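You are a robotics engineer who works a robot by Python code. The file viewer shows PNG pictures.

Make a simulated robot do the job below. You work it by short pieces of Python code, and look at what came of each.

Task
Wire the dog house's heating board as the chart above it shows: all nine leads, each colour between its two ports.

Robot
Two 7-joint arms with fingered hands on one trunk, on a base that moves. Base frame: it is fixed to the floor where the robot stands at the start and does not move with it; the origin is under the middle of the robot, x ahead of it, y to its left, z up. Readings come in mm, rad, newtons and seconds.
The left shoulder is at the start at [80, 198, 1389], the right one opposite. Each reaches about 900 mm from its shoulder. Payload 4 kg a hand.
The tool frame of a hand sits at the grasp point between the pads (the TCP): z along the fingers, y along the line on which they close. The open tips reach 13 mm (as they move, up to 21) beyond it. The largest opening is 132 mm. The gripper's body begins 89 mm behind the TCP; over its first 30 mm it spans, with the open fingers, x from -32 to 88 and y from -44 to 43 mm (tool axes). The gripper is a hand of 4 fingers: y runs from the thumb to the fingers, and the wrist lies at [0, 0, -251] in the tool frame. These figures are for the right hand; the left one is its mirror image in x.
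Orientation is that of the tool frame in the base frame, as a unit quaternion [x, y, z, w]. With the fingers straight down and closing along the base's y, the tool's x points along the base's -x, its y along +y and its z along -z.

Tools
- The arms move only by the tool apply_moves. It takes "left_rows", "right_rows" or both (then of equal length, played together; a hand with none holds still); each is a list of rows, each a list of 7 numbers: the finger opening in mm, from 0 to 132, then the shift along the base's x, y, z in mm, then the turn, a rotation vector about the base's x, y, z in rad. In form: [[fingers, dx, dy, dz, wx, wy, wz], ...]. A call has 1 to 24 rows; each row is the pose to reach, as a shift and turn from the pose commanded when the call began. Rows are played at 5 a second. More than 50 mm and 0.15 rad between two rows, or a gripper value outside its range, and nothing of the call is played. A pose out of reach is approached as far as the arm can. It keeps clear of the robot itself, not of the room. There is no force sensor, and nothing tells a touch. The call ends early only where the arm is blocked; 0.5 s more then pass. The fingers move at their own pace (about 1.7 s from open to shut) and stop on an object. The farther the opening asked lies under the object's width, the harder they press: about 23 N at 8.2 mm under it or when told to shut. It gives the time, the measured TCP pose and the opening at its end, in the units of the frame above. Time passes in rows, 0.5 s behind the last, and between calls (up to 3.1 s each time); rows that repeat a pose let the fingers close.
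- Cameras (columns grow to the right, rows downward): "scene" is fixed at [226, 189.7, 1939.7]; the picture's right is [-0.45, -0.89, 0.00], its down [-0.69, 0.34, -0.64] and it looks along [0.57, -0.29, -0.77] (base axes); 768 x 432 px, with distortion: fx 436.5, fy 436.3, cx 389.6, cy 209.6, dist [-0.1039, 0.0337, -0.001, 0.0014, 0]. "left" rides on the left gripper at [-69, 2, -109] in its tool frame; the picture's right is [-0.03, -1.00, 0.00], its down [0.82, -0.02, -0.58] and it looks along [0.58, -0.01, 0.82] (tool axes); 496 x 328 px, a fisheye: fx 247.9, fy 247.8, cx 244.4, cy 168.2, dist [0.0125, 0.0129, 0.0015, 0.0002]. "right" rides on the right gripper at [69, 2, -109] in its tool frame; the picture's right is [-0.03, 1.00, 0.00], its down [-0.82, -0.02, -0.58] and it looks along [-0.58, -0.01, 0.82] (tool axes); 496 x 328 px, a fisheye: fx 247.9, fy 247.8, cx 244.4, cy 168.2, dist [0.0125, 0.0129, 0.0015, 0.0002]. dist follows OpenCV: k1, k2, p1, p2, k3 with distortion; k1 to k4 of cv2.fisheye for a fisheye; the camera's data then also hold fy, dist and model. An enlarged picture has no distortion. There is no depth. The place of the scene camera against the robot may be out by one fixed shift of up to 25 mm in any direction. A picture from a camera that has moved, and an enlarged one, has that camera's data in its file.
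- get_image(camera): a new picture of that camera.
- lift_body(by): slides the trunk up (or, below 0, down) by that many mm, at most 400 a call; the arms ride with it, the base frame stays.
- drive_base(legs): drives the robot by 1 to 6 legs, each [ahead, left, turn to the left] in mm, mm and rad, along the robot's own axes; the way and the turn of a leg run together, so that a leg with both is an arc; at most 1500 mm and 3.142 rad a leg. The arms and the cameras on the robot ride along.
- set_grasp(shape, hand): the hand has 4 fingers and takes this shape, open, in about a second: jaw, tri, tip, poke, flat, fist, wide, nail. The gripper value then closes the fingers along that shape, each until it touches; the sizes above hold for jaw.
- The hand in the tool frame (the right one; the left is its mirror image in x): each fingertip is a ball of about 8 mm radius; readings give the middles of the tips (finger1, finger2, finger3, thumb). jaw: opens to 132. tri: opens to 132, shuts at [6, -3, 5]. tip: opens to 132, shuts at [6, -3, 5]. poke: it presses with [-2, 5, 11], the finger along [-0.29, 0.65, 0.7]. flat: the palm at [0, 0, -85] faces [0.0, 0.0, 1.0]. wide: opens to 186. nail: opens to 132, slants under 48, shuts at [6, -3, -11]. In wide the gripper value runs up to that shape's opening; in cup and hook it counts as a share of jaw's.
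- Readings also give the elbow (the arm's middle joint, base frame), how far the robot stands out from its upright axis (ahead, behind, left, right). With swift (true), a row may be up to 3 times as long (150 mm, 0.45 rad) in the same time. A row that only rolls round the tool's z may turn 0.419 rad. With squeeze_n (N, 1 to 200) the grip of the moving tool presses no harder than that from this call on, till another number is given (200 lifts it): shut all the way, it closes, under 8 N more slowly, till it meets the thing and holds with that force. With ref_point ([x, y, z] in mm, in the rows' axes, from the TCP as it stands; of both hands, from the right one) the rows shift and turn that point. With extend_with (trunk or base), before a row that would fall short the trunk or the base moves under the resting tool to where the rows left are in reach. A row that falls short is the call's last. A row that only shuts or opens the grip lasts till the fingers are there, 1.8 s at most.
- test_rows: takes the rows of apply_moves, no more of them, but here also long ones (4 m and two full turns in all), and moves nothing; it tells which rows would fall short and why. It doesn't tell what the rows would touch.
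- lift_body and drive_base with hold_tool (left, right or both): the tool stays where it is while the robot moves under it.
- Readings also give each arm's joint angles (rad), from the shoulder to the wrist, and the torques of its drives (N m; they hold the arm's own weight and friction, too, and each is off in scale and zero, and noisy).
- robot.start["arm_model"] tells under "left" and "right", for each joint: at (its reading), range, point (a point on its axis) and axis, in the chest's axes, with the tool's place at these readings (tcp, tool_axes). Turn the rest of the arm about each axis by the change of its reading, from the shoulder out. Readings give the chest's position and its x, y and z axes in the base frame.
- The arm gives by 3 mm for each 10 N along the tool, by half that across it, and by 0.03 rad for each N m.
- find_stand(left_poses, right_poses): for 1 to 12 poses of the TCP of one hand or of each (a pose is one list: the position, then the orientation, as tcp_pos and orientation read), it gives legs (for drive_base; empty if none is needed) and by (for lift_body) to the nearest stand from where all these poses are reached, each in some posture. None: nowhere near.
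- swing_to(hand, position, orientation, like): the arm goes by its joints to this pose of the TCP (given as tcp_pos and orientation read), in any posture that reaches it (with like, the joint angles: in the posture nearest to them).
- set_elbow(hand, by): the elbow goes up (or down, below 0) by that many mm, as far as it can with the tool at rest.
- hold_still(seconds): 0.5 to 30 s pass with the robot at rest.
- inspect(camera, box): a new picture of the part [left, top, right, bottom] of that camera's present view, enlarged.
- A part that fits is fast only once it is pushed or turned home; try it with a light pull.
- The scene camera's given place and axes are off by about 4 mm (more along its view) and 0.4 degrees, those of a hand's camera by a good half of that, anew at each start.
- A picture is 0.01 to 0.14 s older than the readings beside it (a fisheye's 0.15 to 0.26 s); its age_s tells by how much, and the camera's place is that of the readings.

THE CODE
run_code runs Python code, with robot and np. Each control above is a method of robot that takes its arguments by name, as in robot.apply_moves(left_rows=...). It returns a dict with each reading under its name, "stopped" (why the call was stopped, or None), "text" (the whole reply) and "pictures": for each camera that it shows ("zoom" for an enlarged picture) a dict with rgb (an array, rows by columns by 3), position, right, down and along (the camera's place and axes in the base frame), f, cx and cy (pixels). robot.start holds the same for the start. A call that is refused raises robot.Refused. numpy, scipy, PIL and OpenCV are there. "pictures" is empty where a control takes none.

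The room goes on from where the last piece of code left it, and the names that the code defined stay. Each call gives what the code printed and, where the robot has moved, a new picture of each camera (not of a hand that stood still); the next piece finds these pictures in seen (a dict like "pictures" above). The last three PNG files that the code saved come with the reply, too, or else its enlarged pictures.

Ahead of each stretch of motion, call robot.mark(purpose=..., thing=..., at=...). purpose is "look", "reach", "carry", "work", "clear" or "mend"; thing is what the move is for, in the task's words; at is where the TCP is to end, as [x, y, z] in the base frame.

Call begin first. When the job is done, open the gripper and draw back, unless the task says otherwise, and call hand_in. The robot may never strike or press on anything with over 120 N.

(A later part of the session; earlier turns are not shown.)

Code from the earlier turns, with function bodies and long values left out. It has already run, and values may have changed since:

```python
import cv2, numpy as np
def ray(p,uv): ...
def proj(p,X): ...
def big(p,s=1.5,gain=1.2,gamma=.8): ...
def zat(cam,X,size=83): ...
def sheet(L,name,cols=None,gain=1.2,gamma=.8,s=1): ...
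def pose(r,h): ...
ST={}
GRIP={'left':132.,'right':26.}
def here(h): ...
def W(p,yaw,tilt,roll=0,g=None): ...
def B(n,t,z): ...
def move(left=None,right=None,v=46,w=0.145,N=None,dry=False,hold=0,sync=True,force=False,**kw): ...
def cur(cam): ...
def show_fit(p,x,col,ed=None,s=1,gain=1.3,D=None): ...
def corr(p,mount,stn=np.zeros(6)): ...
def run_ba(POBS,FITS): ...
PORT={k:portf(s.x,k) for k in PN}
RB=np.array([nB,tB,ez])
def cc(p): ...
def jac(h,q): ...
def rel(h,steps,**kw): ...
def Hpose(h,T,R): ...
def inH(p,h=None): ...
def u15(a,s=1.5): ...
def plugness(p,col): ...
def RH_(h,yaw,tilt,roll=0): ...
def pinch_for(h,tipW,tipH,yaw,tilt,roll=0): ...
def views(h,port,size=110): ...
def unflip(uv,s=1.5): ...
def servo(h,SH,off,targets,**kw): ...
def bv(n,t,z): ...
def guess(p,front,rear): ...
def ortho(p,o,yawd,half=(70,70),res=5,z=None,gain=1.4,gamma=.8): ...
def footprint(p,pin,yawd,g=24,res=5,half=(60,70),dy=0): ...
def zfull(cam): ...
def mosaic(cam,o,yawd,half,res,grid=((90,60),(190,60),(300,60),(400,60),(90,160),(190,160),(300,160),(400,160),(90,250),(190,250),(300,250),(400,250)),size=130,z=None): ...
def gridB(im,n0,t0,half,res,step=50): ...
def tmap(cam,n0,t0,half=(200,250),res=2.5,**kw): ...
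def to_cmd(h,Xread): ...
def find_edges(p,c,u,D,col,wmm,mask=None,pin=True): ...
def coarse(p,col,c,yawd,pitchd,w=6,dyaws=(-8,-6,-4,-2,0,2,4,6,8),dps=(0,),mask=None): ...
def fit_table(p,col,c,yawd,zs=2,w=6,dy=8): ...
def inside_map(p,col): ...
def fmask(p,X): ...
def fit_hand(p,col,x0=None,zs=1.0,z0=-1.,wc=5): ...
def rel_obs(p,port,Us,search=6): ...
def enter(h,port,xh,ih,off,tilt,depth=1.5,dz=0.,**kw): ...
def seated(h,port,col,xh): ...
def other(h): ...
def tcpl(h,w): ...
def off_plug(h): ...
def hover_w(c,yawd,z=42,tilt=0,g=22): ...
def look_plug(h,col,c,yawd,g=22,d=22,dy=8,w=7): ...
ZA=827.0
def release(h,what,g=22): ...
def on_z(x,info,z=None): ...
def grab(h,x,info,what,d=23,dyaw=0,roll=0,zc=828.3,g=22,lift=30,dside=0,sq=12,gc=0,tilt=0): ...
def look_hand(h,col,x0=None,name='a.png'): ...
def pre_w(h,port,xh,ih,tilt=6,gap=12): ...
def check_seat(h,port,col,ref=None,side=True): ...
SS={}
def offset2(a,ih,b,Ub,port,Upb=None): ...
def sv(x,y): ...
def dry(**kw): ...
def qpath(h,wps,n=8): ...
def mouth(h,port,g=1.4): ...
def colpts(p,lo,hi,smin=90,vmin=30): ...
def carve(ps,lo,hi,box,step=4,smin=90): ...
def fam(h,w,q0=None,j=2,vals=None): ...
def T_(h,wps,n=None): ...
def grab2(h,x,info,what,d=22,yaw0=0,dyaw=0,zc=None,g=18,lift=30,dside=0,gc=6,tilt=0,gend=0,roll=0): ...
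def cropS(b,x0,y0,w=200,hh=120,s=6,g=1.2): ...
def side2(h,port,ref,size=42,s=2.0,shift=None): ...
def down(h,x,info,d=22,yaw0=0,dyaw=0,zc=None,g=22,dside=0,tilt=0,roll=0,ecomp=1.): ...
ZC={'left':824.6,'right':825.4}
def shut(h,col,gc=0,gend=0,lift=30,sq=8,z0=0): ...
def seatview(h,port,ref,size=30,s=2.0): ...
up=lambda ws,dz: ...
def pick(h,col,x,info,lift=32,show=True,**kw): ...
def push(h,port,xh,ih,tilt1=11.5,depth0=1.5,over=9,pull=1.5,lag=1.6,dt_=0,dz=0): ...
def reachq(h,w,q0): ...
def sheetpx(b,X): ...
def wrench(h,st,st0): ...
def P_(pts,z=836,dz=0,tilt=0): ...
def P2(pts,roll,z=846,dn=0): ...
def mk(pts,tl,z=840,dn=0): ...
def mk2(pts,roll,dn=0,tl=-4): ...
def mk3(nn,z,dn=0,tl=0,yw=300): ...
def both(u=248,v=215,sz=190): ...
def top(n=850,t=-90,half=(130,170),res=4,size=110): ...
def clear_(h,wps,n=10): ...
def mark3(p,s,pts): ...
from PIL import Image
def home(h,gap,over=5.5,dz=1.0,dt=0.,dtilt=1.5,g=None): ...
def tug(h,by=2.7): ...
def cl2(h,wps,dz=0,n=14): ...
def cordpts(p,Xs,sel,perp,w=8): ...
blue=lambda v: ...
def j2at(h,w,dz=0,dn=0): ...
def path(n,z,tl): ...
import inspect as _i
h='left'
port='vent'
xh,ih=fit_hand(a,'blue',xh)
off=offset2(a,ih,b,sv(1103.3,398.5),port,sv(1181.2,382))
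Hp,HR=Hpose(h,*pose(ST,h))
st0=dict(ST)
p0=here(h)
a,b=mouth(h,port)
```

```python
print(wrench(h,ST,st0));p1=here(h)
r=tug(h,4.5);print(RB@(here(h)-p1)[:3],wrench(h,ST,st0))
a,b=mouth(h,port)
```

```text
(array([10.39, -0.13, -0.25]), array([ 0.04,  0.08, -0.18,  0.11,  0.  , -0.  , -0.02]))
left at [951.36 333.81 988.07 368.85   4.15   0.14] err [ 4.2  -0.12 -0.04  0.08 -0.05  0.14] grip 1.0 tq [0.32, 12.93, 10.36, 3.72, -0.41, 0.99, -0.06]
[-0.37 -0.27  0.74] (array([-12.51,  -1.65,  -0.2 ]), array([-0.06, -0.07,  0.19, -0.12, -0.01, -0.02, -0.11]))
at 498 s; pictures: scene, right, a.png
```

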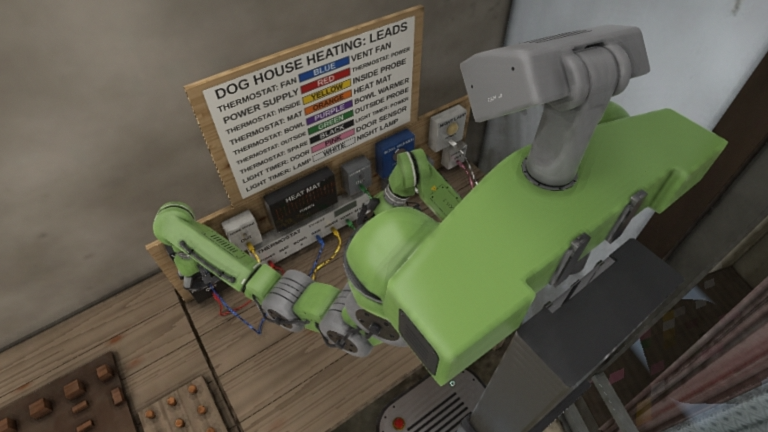

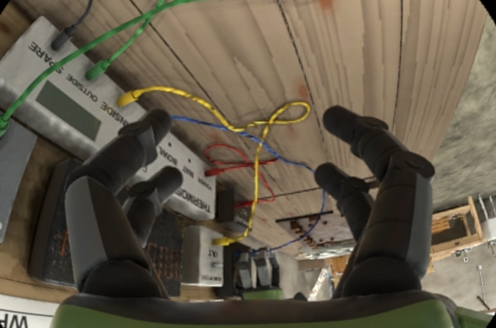

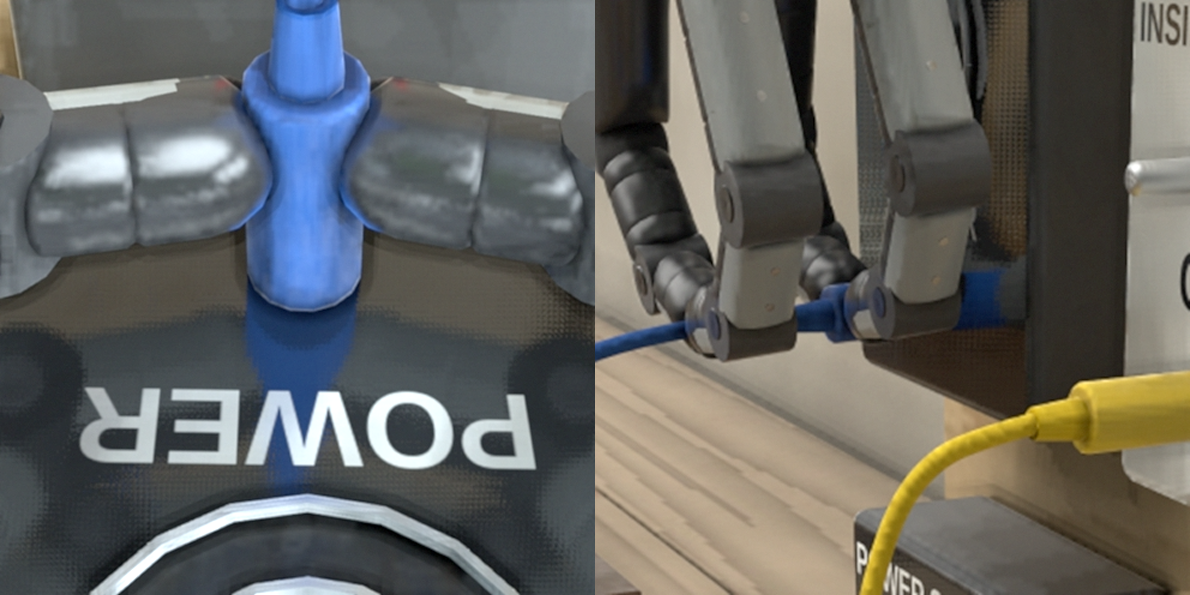

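```python
wr=[W(B(745,-265,960),84,10,g=40),W(B(688,-288,878),90,0,g=22)]
print(T_('right',wr),T_('right',up(wr,15)));cl2('right',wr,0,5)
for (n_,t_,z_,yw) in ((840,-60,1020,297),(850,0,1020,293),(850,60,1030,291)):
    wl=[W(B(960,183,1025),369,4,g=24),W(B(880,150,1035),335,14,g=60),W(B(n_,t_,z_),yw,24,g=80)]
    print(n_,t_,T_('left',wl),T_('left',up(wl,15)));cl2('left',wl,0,4)
print(robot.start['arm_model']['left'].keys() if hasattr(robot.start['arm_model']['left'],'keys') else robot.start['arm_model']['left'])
```

```text
every row is in reach every row is in reach
[ 798. -236. 1006.] d349 j2 -0.35 j3 0.74 j4 1.78 j5 2.45 j6 2.47 j7 -0.11 e0 el[ 511. -430. 1085.]
[ 766. -254.  981.] d342 j2 -0.45 j3 0.78 j4 1.78 j5 2.34 j6 2.51 j7 -0.20 e0 el[ 487. -440. 1086.]
[ 737. -269.  951.] d341 j2 -0.53 j3 0.76 j4 1.80 j5 2.28 j6 2.49 j7 -0.22 e0 el[ 464. -450. 1085.]
[ 711. -280.  916.] d349 j2 -0.57 j3 0.70 j4 1.81 j5 2.28 j6 2.41 j7 -0.18 e0 el[ 445. -462. 1081.]
[ 688. -288.  878.] d366 j2 -0.58 j3 0.61 j4 1.80 j5 2.30 j6 2.30 j7 -0.10 e0 el[ 431. -474. 1078.]
840 -60 every row is in reach every row is in reach
[ 917.  177. 1032.] d470 j2 0.08 j3 0.90 j4 1.10 j5 2.15 j6 2.62 j7 -0.18 e0 el[ 626.   39. 1153.]
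[ 882.  154. 1035.] d434 j2 -0.12 j3 1.04 j4 1.17 j5 2.29 j6 2.64 j7 -0.59 e0 el[ 589.   29. 1144.]
[ 861.   66. 1031.] d401 j2 -0.32 j3 1.15 j4 1.24 j5 2.38 j6 2.69 j7 -0.88 e0 el[ 559.   -2. 1137.]
[ 840.  -60. 1020.] d372 j2 -0.47 j3 1.12 j4 1.40 j5 2.48 j6 2.67 j7 -0.89 e0 el[ 530.  -34. 1122.]
850 0 every row is in reach every row is in reach
[ 917.  176. 1032.] d470 j2 0.08 j3 0.90 j4 1.10 j5 2.15 j6 2.62 j7 -0.18 e0 el[ 626.   38. 1152.]
[ 882.  154. 1035.] d434 j2 -0.12 j3 1.04 j4 1.17 j5 2.28 j6 2.64 j7 -0.59 e0 el[ 589.   29. 1144.]
[ 867.   95. 1032.] d420 j2 -0.25 j3 1.15 j4 1.15 j5 2.38 j6 2.68 j7 -0.93 e0 el[ 571.   12. 1145.]
[ 850.    0. 1020.] d408 j2 -0.39 j3 1.23 j4 1.14 j5 2.43 j6 2.72 j7 -1.17 e0 el[ 556.  -14. 1144.]
850 60 every row is in reach every row is in reach
[ 917.  175. 1032.] d469 j2 0.07 j3 0.91 j4 1.10 j5 2.15 j6 2.62 j7 -0.19 e0 el[ 625.   38. 1152.]
[ 881.  152. 1035.] d434 j2 -0.12 j3 1.04 j4 1.17 j5 2.29 j6 2.64 j7 -0.60 e0 el[ 588.   28. 1144.]
[ 863.  112. 1034.] d427 j2 -0.23 j3 1.18 j4 1.08 j5 2.37 j6 2.70 j7 -1.01 e0 el[ 574.   21. 1152.]
[ 850.   60. 1030.] d435 j2 -0.30 j3 1.35 j4 0.87 j5 2.37 j6 2.77 j7 -1.39 e0 el[ 574.   11. 1171.]
dict_keys(['at', 'range', 'point', 'axis', 'slides', 'tcp', 'tool_axes'])
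at 498 s; pictures: scene
```

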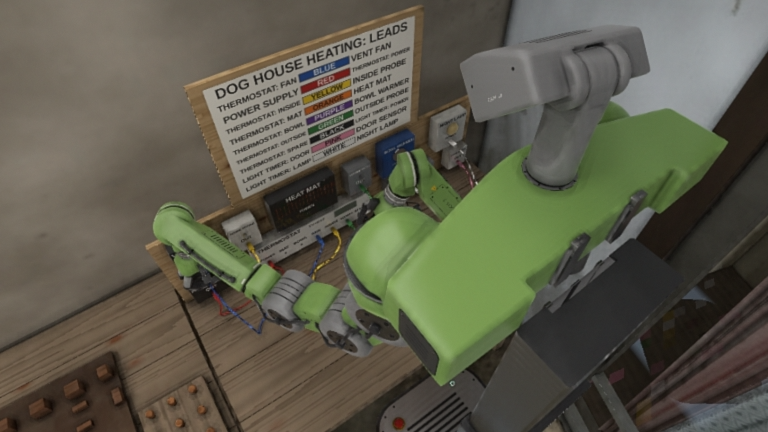

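```python
wl=[W(B(965,183,1022),369,4,g=24),W(B(880,150,1038),337,14,g=60),W(B(835,-50,1025),301,24,g=80)]
robot.mark(purpose='clear',thing='blue plug in the vent fan',at=tcpl('left',wl[-1]))
r=rel(h,[(GRIP[h],bv(3.2,0,0)),(22,bv(3.2,0,0))],squeeze_n=12)
print(T_('left',wl))
robot.mark(purpose='reach',thing='purple plug',at=tcpl('right',wr[-1]))
r=move(left=wl,right=wr,sync=False,hold=1)
h='right';port='bowl'
x,info=look_plug('right','purple',B(690,-268,ZA+4),90,g=22,d=21,w=12,dy=14)
print(RB@x[:3])
```

```text
left at [948.56 333.01 986.87 368.85   4.15   0.14] err [-1.76 -1.42 -1.24  0.08 -0.05  0.14] grip 21.8 tq [-0.64, 16.55, 12.33, 5.19, -0.06, 0.12, 0.02]
every row is in reach
left n 12 at [ 831.43   81.51 1024.09  301.17   24.1    -0.2 ] err [-1.12  0.33 -0.91  0.17  0.1  -0.2 ] grip 77.7
right n 12 at [ 723.95 -176.78  876.63   90.      0.41   -0.24] err [-0.62  0.09 -1.37 -0.    0.41 -0.24] grip 23.0
purple fit [ 731.05 -150.68  831.11   94.33   -0.94] rms 0.39 n 58 score 0.45 sd [0.05 0.39 0.44]
[ 698.49 -263.14  831.11]
at 503 s; pictures: scene, right, left, a.png
```

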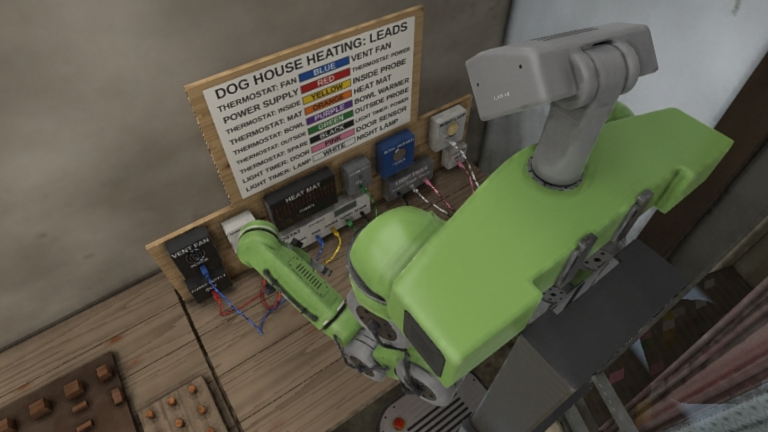

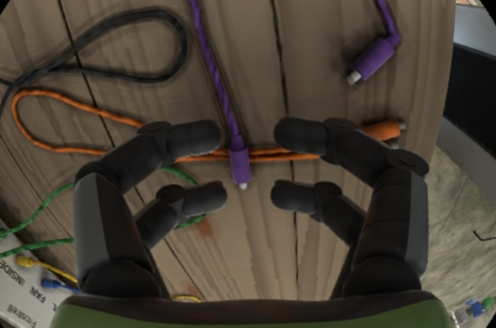

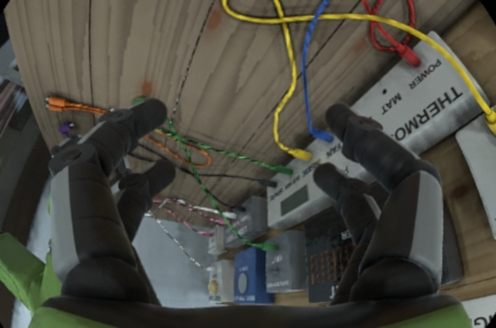

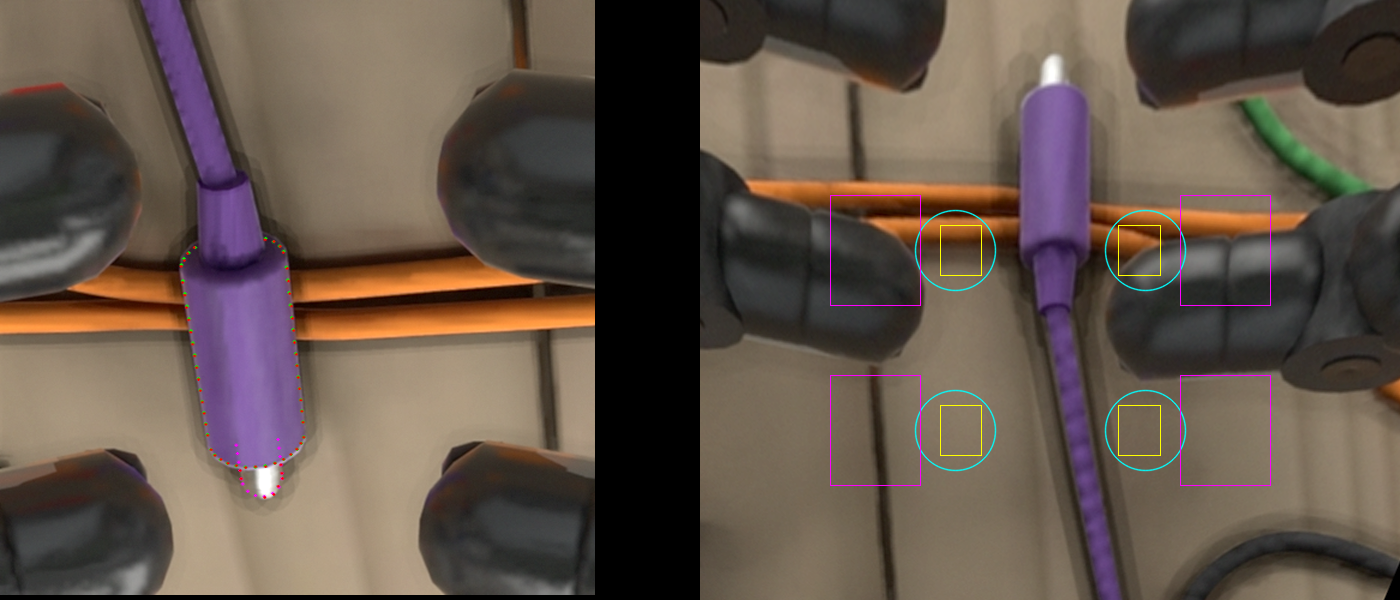

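```python
xh,ih=pick('right','purple',x,info,d=21,g=22,gc=6,lift=18,za=830.8,zc=ZC['right']+4.4)
```

```text
right at [ 733.67 -170.57  847.53   94.62    0.08    0.08] err [ 0.65  0.85 -0.27  0.29  0.08  0.08] grip 5.9 tq [0.33, 5.05, 9.87, 7.62, -0.01, -0.04, -0.03]
tips [[17.9, 10.9, -11.6], [-17.8, 13.3, -9.3], [-18.0, -13.1, -9.4], [18.2, -10.9, -10.9]]
purple in hand [18.48 -1.42 -2.82 -0.95 -4.94] sd [0.69 0.06 0.55 0.31 1.11] rms 0.49 n 25 b [ 0.   -1.12 -1.22] S [25.25 -1.54 -3.4 ]
at 507 s; pictures: scene, right, a.png
```

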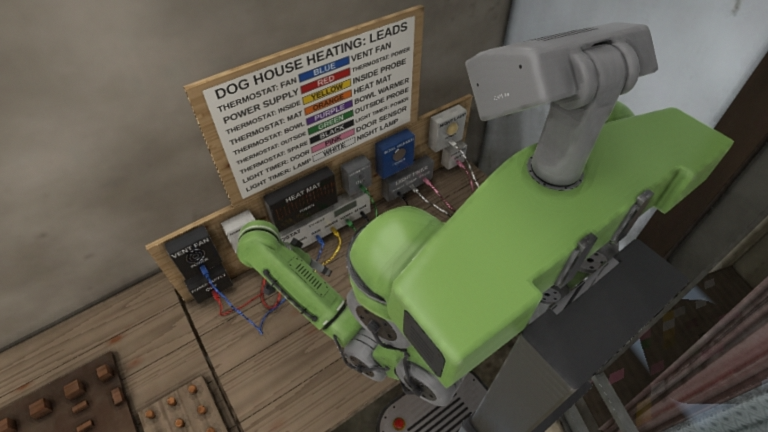

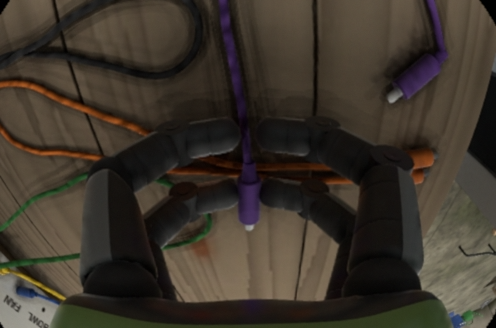

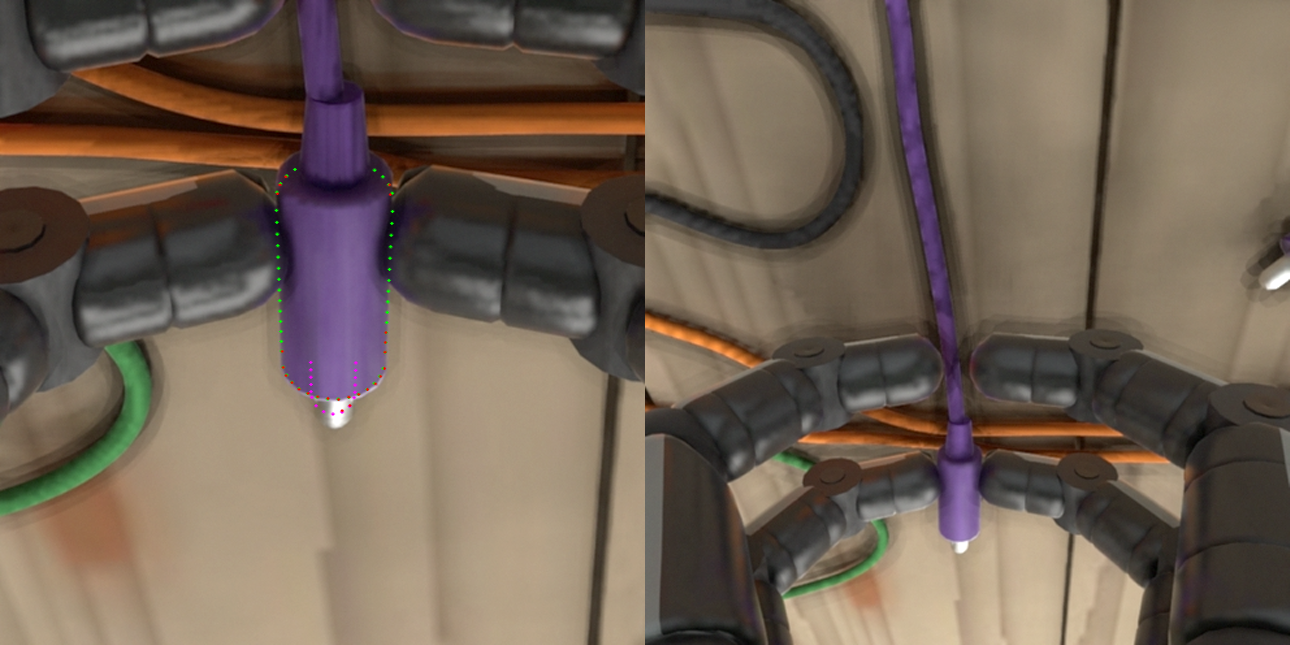

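```python
xh=np.array([21,-1.3,-1.5,-.9,0.]);ih['S']=np.array([28.,-1.4,-3.])
pw=pre_w(h,port,xh,ih,tilt=2.5,gap=12);print(pw,RB@pw[:3])
wps=[W(B(725,-300,890),88,0,g=2),W(B(800,-385,940),55,1,g=2),W(B(895,-450,985),12,2.5,g=2),(pw,2.)]
print(T_(h,wps));print(T_(h,up(wps,15)));cl2(h,wps,0,10)
```

```text
[1028.96 -296.95  987.76    9.9     2.5     0.  ] [ 969.87 -454.2   987.76]
every row is in reach
every row is in reach
[ 727. -301.  892.] d381 j2 -0.49 j3 0.64 j4 1.71 j5 2.26 j6 2.36 j7 -0.22 e0 el[ 452. -454. 1080.]
[ 753. -329.  913.] d376 j2 -0.49 j3 0.71 j4 1.69 j5 2.19 j6 2.47 j7 -0.24 e0 el[ 465. -447. 1084.]
[ 774. -356.  926.] d375 j2 -0.47 j3 0.75 j4 1.67 j5 2.15 j6 2.53 j7 -0.21 e0 el[ 475. -444. 1087.]
[ 795. -380.  937.] d378 j2 -0.43 j3 0.77 j4 1.64 j5 2.11 j6 2.58 j7 -0.16 e0 el[ 489. -442. 1090.]
[ 814. -398.  949.] d383 j2 -0.39 j3 0.79 j4 1.60 j5 2.06 j6 2.63 j7 -0.09 e0 el[ 505. -442. 1093.]
[ 829. -413.  959.] d387 j2 -0.35 j3 0.80 j4 1.58 j5 2.02 j6 2.68 j7 0.01 e0 el[ 518. -442. 1096.]
[ 844. -427.  969.] d392 j2 -0.30 j3 0.81 j4 1.55 j5 1.98 j6 2.73 j7 0.11 e0 el[ 532. -444. 1099.]
[ 865. -441.  979.] d405 j2 -0.22 j3 0.79 j4 1.51 j5 1.94 j6 2.77 j7 0.22 e0 el[ 553. -445. 1103.]
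[ 915. -452.  986.] d447 j2 -0.01 j3 0.69 j4 1.39 j5 1.97 j6 2.73 j7 0.34 e0 el[ 601. -448. 1112.]
[ 970. -454.  988.] d498 j2 0.23 j3 0.53 j4 1.25 j5 2.08 j6 2.60 j7 0.48 e0 el[ 650. -449. 1128.]
at 507 s; pictures: scene
```

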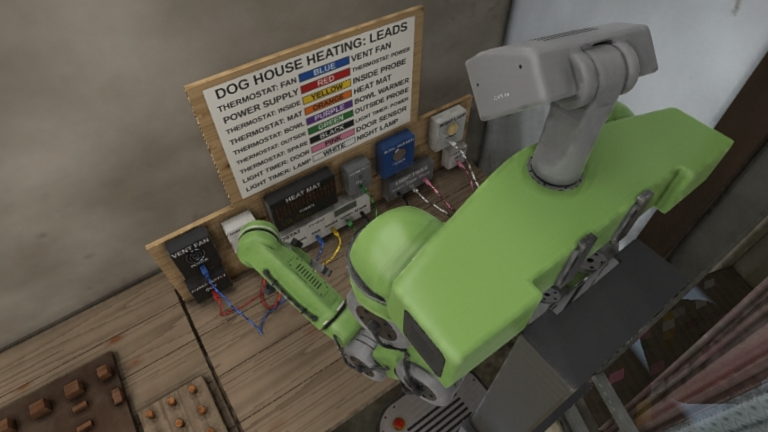

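```python
cur('left');b=zat('left',PORT[port]+[0,0,40],70);q=cc(b)
I=big(b,2,1.6)
for dn in (0,-10,-20):
    for z in (0,30,60,90):
        u_=proj(q,PORT[port]+bv(dn,0,z));cv2.circle(I,tuple(int(v*2) for v in u_),3,(255,255,0),-1)
Image.fromarray(I[::-1,::-1]).save('a.png')
```

```text
at 507 s; pictures: a.png
```

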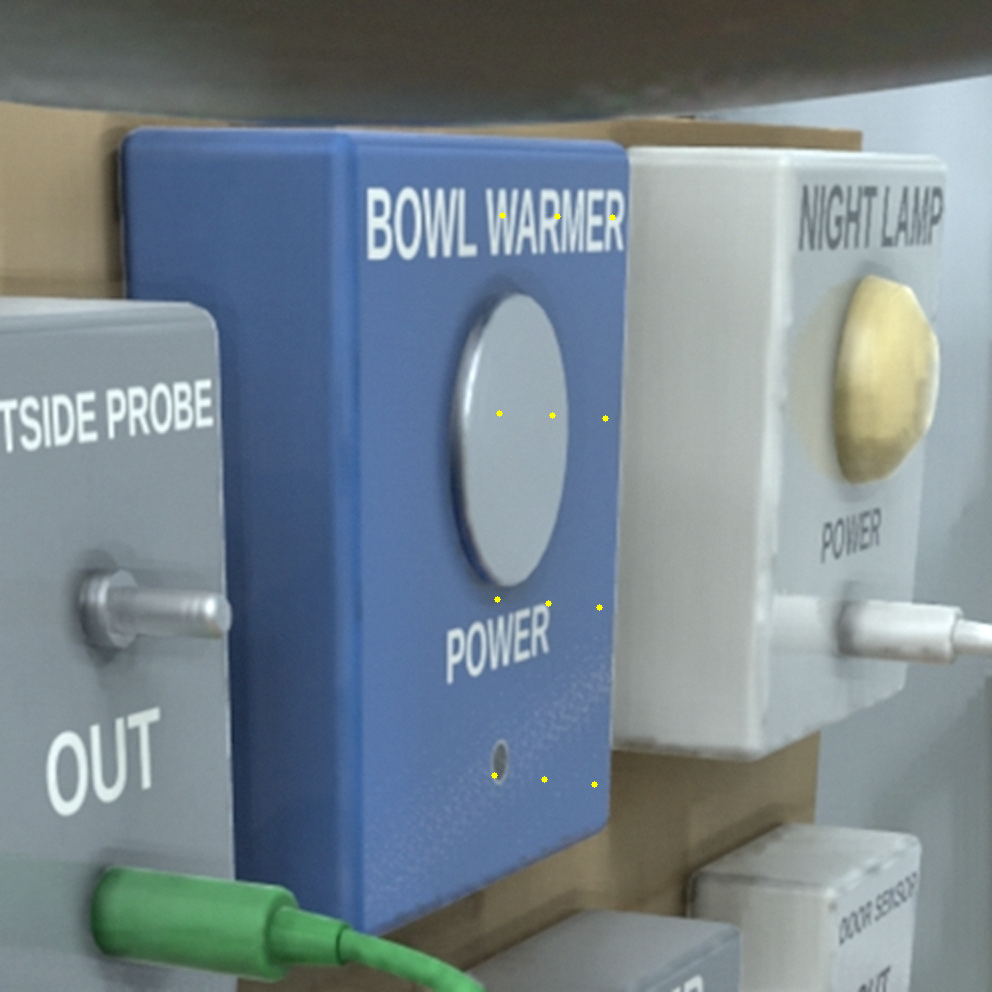

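```python
robot.mark(purpose='carry',thing='purple plug to the bowl warmer',at=tcpl(h,pw))
r=rel(h,[(2,[0,0,2]),(2,[0,0,12])],squeeze_n=30);print(r[h+'_fingertips'])
r=move(right=wps,sync=False,hold=1)
a,b=views(h,port);xh,ih=fit_hand(a,'purple',xh)
sheet([show_fit(ih['q'],xh,'purple',ih['eds'][0],1.5,1.4),big(b,1.5,1.2)[::-1,::-1]],'a.png')
```

```text
right at [ 733.07 -170.57  858.93   94.62    0.08    0.08] err [ 0.05  0.85 -0.87  0.29  0.08  0.08] grip 0.0 tq [0.22, 4.19, 9.8, 8.03, 0.0, -0.08, -0.02]
[[17.6, 6.7, -8.9], [-17.8, 13.3, -9.3], [-18.0, -13.1, -9.4], [17.8, -6.4, -9.1]]
right n 14 at [1030.   -297.14  988.22   10.1     2.65   -0.  ] err [ 1.04 -0.18  0.46  0.2   0.15 -0.  ] grip 0.0
purple in hand [18.35  0.95  0.63 -0.23  8.35] sd [0.39 0.05 0.31 0.25 0.91] rms 0.70 n 41 b [ 0.    1.02 -2.07] S [25.08  0.92  1.61]
at 512 s; pictures: scene, right, a.png
```

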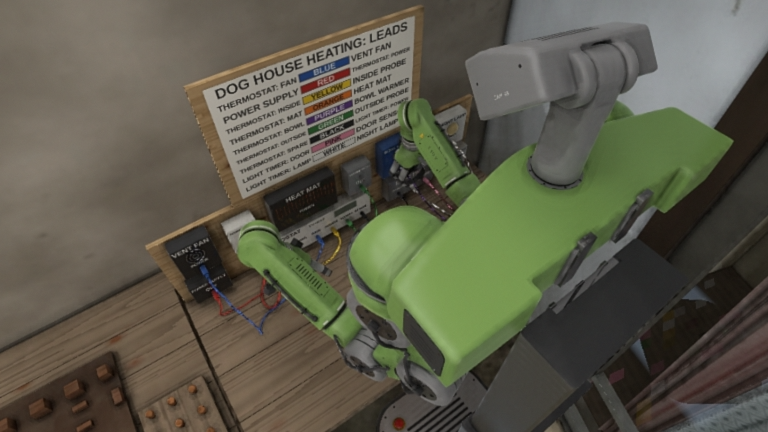

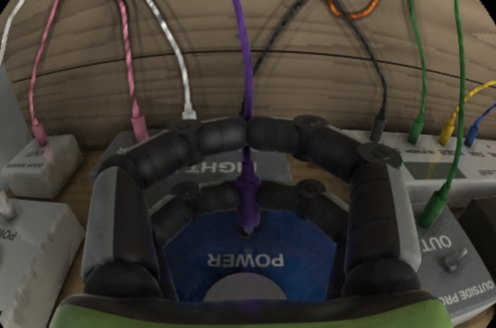

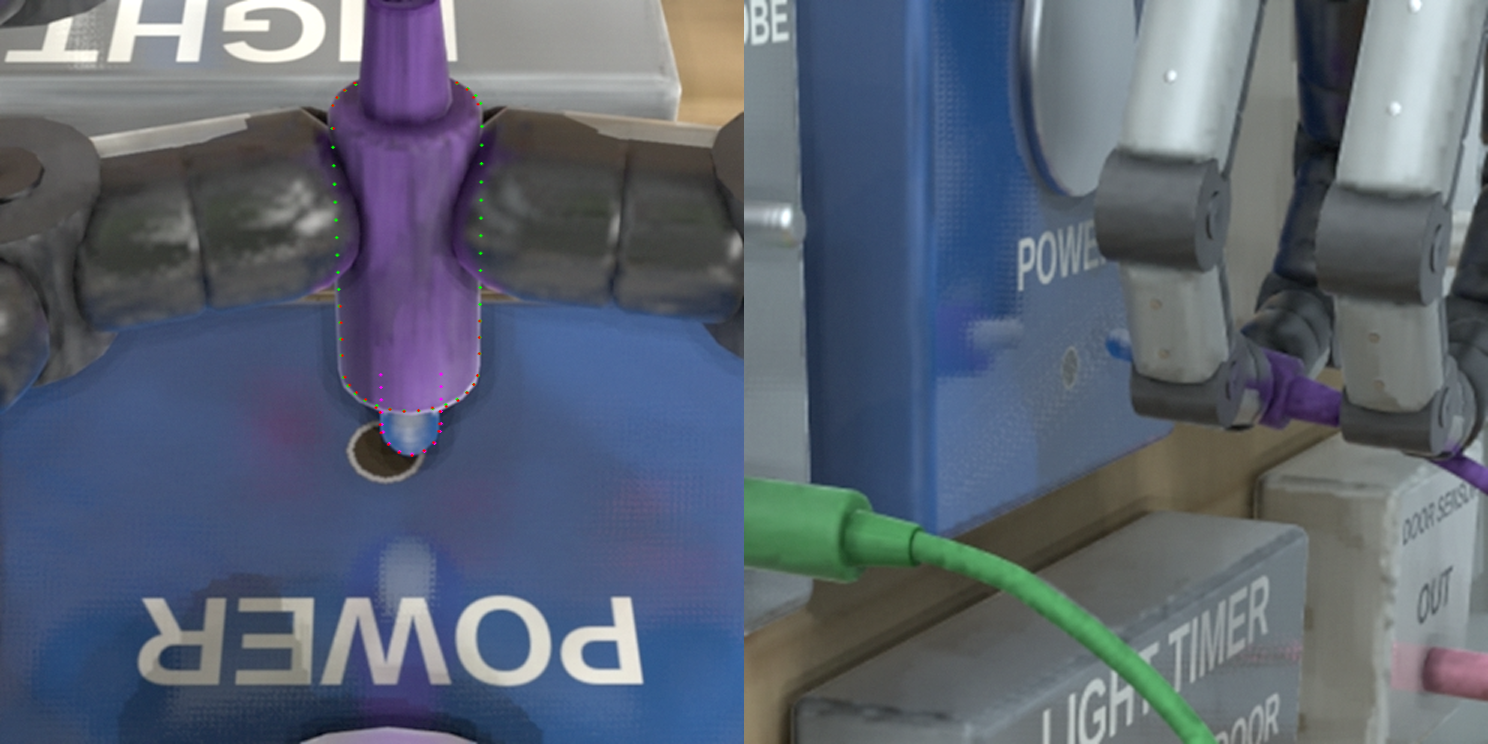

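```python
Image.fromarray(cropS(b,1040,310,320,130,6,g=1.5)).save('a.png')
```

```text
at 512 s; pictures: a.png
```

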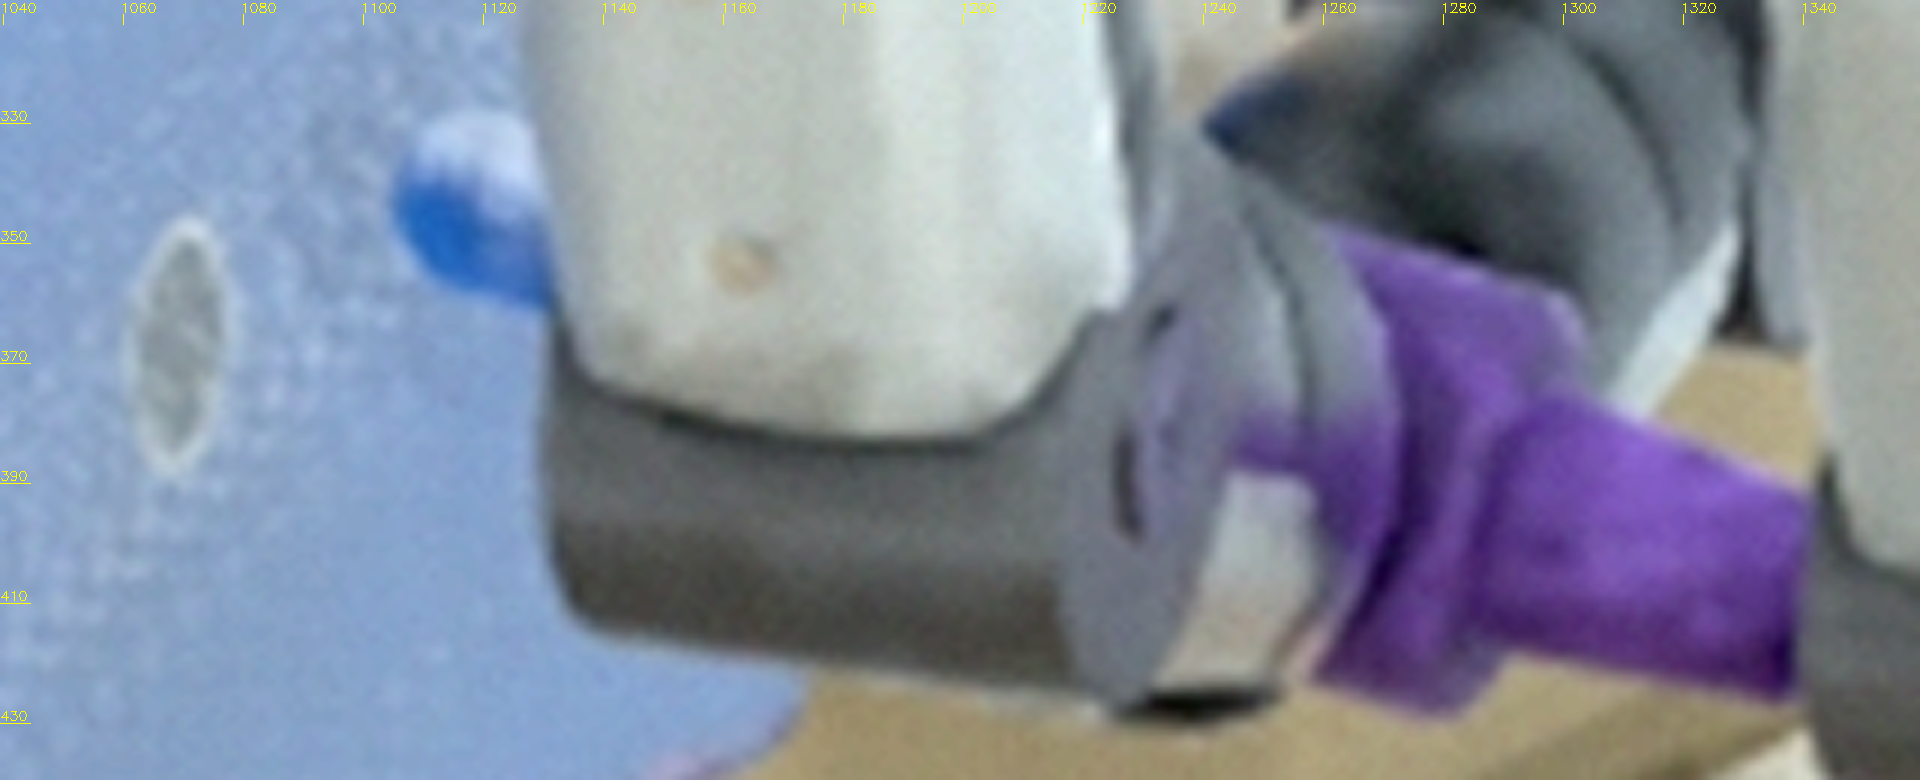

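```python
off=offset2(a,ih,b,sv(1119.5,343),port,sv(1069,367))
q=dict(cc(b));q['position']=q['position']+SS['sideshift']
def at_t(q,U,t):
    d=RB@ray(q,U);o=RB@q['position'];return o+d*(t-o[1])/d[1]
tipB=RB@PORT[port]+off;tail=at_t(q,sv(1288,394),tipB[1]);print(tipB,tail,np.degrees(np.arctan2(tipB[2]-tail[2],tipB[0]-tail[0])),np.linalg.norm(tipB-tail))
print(RB@here(h)[:3])
```

```text
own port r 3.23 e 0.023 cam shift [0.59 0.4  0.78] mono [-13.58   2.42   7.28]
side port r 2.98 e 0.093 cam shift [ 0.76  0.66 -1.83] two views [-11.17   2.46   5.45] [0.05, 0.05]
[ 998.82 -452.71  989.94] [ 965.09 -452.71  983.79] 10.33299559028664 34.28441732447592
[ 970.87 -454.55  988.22]
at 512 s; pictures: none, as the robot has not moved
```

```python
ih['S']=np.array([28.,1.,.3])
r=enter(h,port,xh,ih,off,1.5,depth=2.2,dz=0.2)
a,b=mouth(h,port)
```

```text
right at [1042.79 -296.07  981.17    9.53    1.84   -0.04] err [ 0.32  0.9  -1.82  0.3   0.34 -0.04] grip 0.0 tq [0.4, 20.33, 16.5, 8.76, 0.05, -0.69, 0.04]
at 513 s; pictures: scene, right, a.png
```

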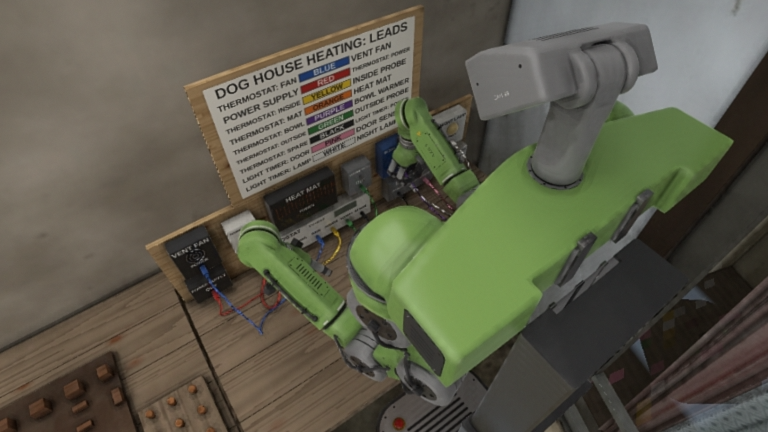

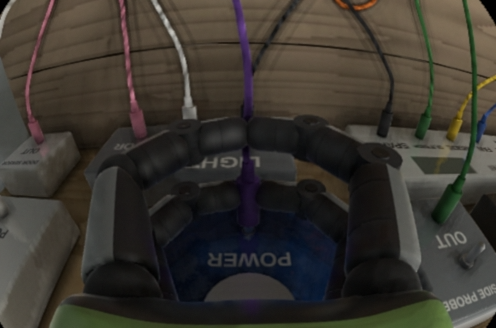

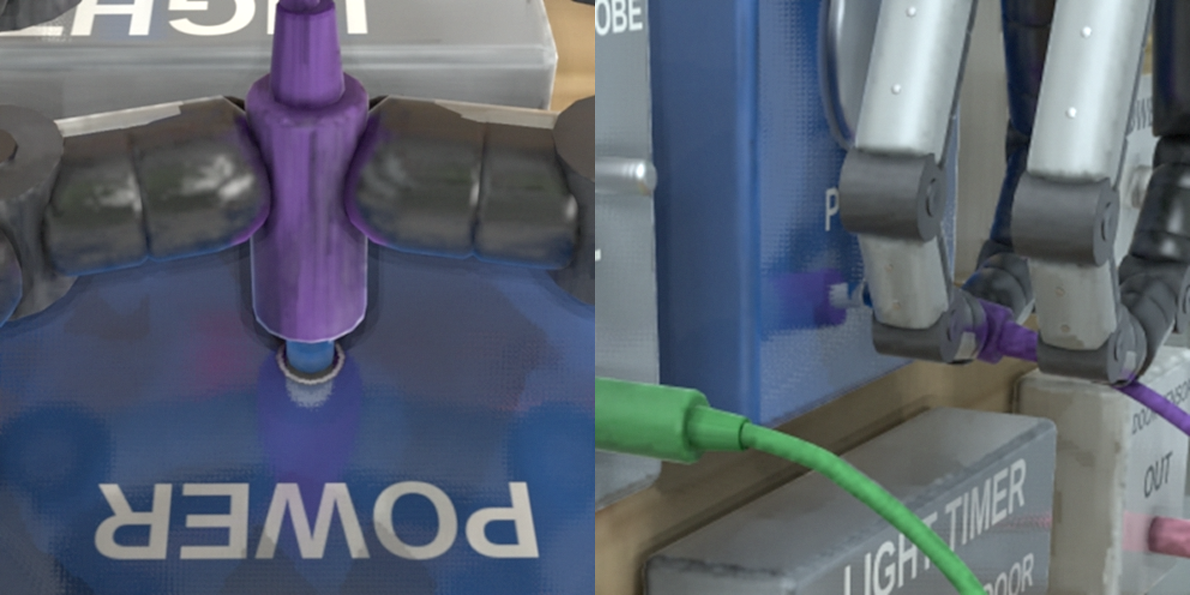

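```python
st0=dict(ST);p0=here(h);g=GRIP[h]
r=rel(h,[(g,bv(1.2,0,2)),(g,bv(1.8,0,4)),(g,bv(2.2,0,6))],squeeze_n=30)
print(RB@(here(h)-p0)[:3],wrench(h,ST,st0)[0])
a,b=mouth(h,port)
```

```text
right at [1041.91 -296.24  985.74    9.64    1.72   -0.03] err [-2.73  0.39 -3.26  0.41  0.22 -0.03] grip 0.0 tq [0.99, 22.22, 17.92, 9.56, -0.09, -0.61, 0.0]
[-0.9  -0.02  4.56] [-2.13 -0.59  4.21]
at 514 s; pictures: scene, right, a.png
```

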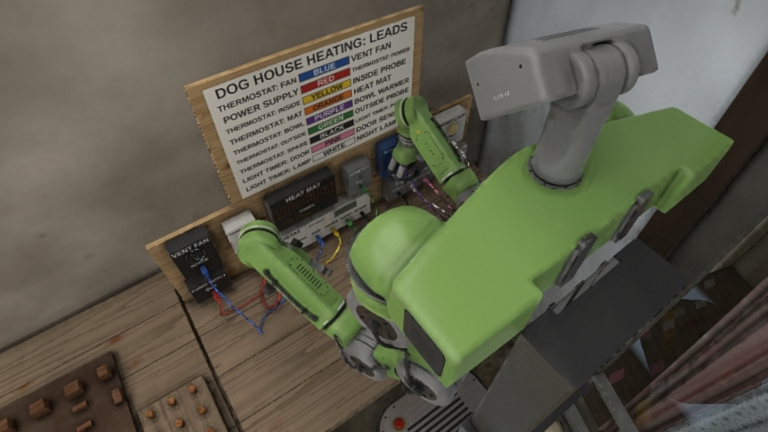

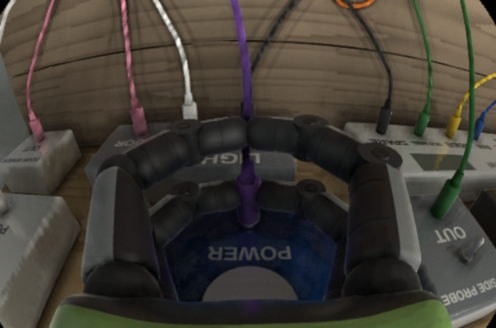

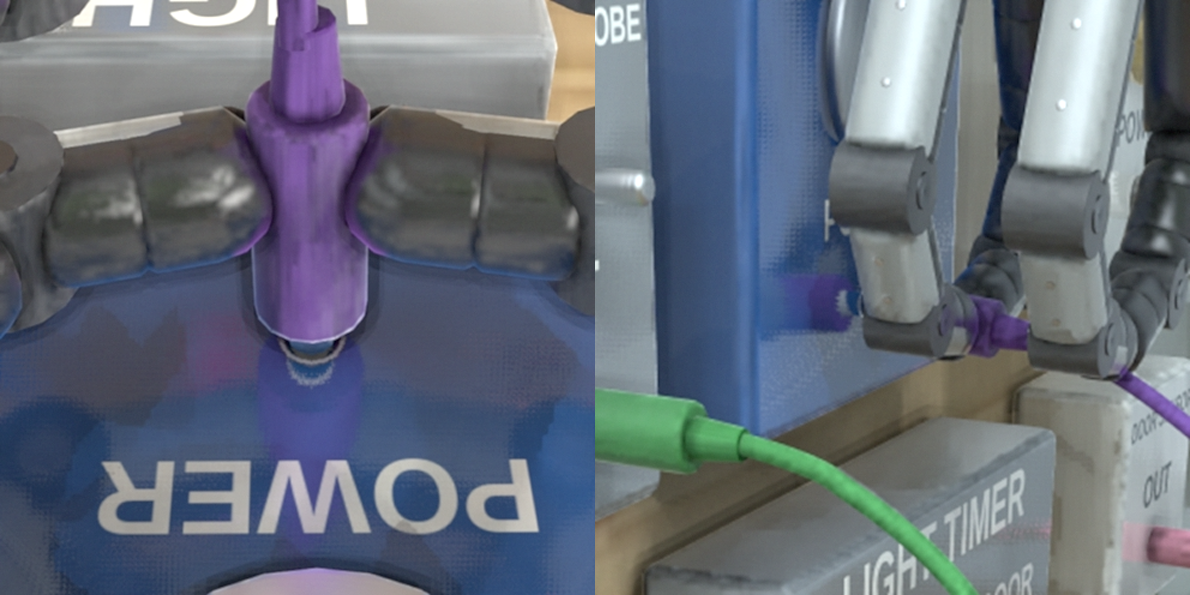

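```python
p0=here(h)
r=home(h,4.5,over=5.0,dz=1.8,dtilt=1.2)
print(RB@(here(h)-p0)[:3],wrench(h,ST,st0)[0])
a,b=mouth(h,port)
```

```text
right at [1048.56 -295.42  986.02    9.53    2.99   -0.02] err [-5.47 -0.27 -4.77  0.3   0.29 -0.02] grip 0.0 tq [0.77, 26.03, 20.16, 10.78, 0.04, -1.39, 0.05]
[ 6.7  -0.23  0.29] [ 5.89 -0.19  4.74]
at 515 s; pictures: scene, right, a.png
```

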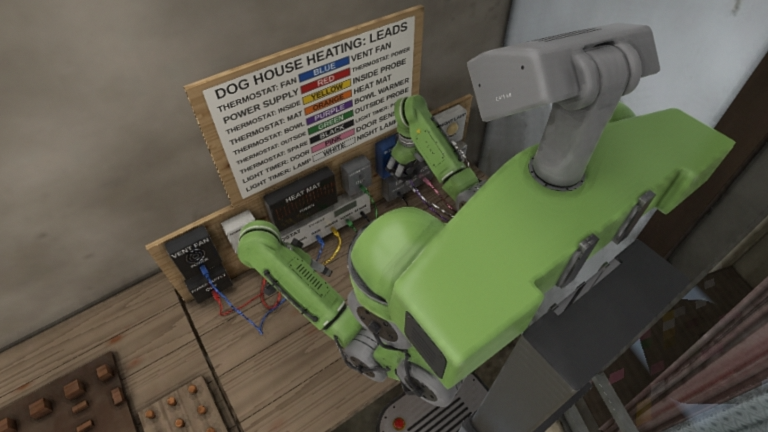

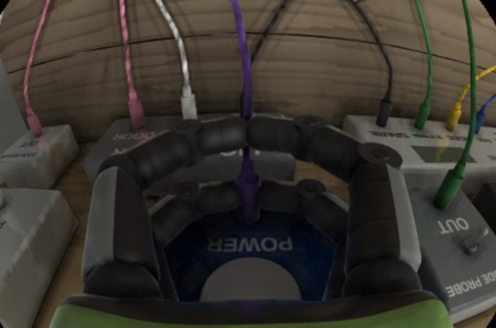

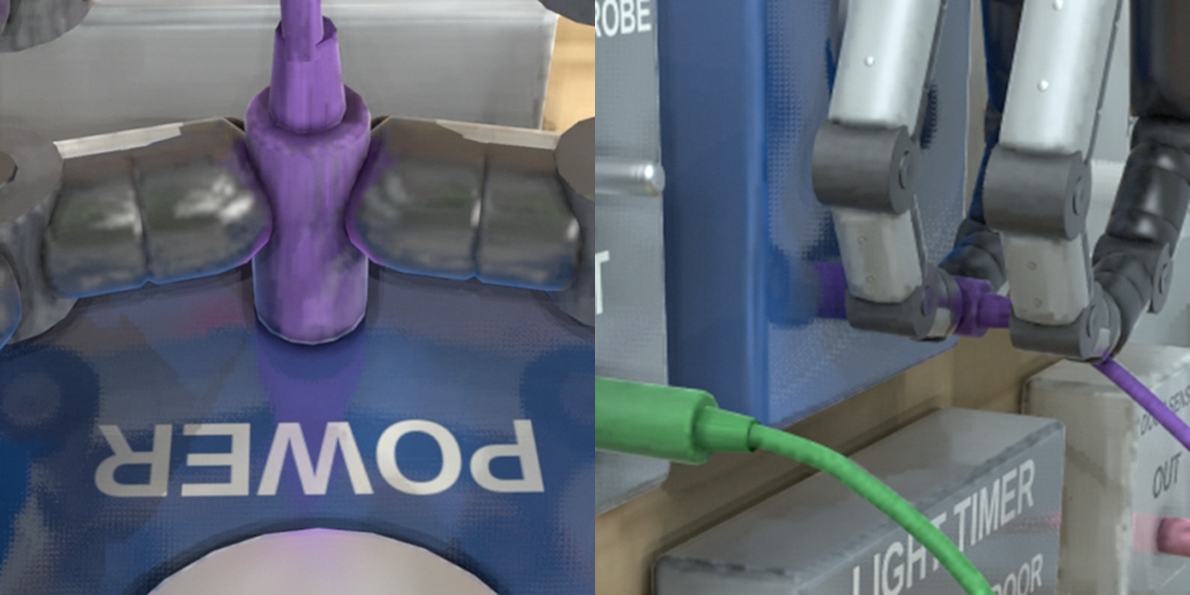

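```python
p1=here(h)
r=tug(h,4.0);print(RB@(here(h)-p1)[:3],wrench(h,ST,st0)[0])
a,b=mouth(h,port)
```

```text
right at [1048.21 -295.21  985.65    9.53    2.76    0.  ] err [ 3.51  1.41 -1.56  0.3   0.06 -0.  ] grip 0.0 tq [1.04, 16.23, 13.43, 7.17, -0.11, 0.15, 0.03]
[-0.32  0.26 -0.37] [-8.97 -0.6  -1.38]
at 516 s; pictures: scene, a.png
```

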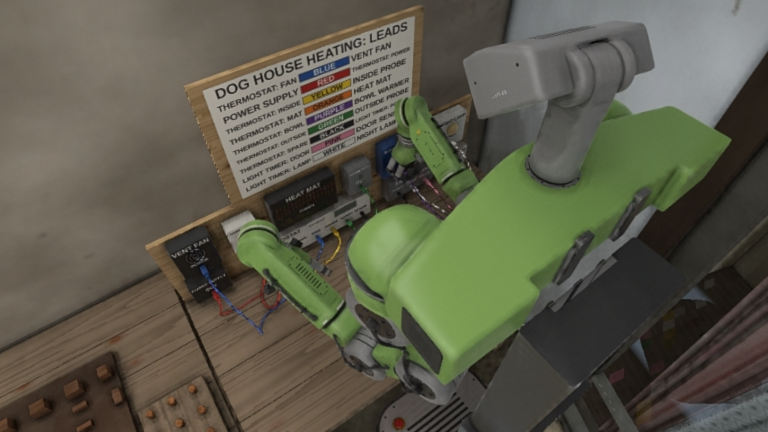

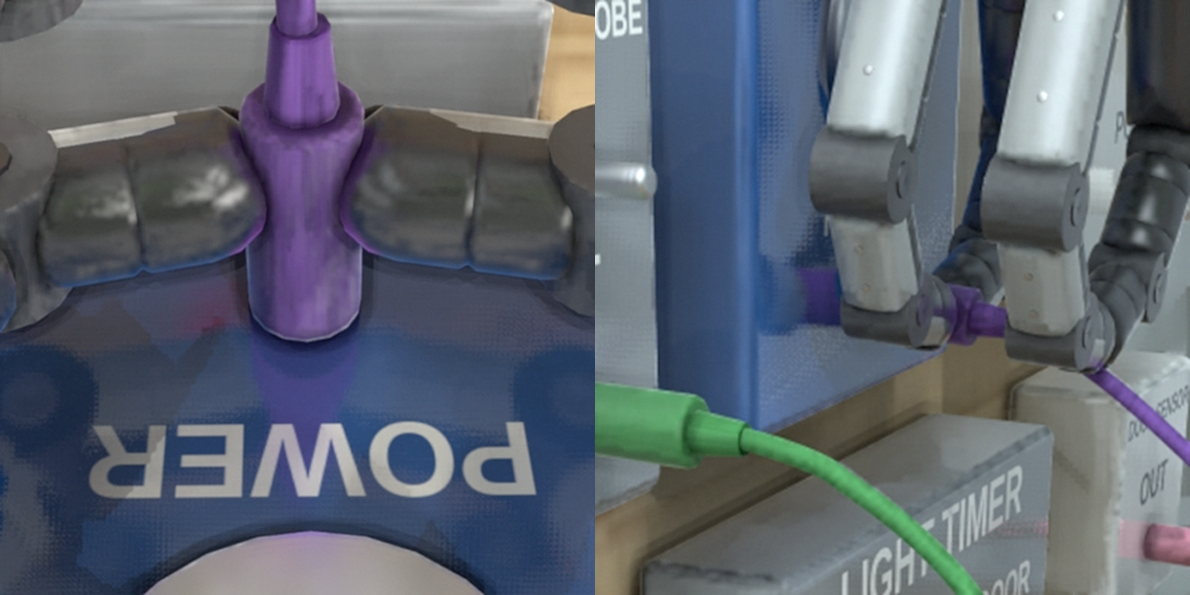

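```python
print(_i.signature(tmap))
pl=robot.get_image(camera='left')['pictures']['left'];pr=robot.get_image(camera='right')['pictures']['right']
sheet([big(pl,2,1.5)[::-1,::-1],big(pr,2,1.5)[::-1,::-1]],'a.png')
cur('left');z=zat('left',B(680,-330,825),170)
Image.fromarray(big(z,2,1.6)[::-1,::-1]).save('b.png')
```

```text
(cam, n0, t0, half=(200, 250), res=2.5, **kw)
at 516 s; pictures: a.png, b.png
```

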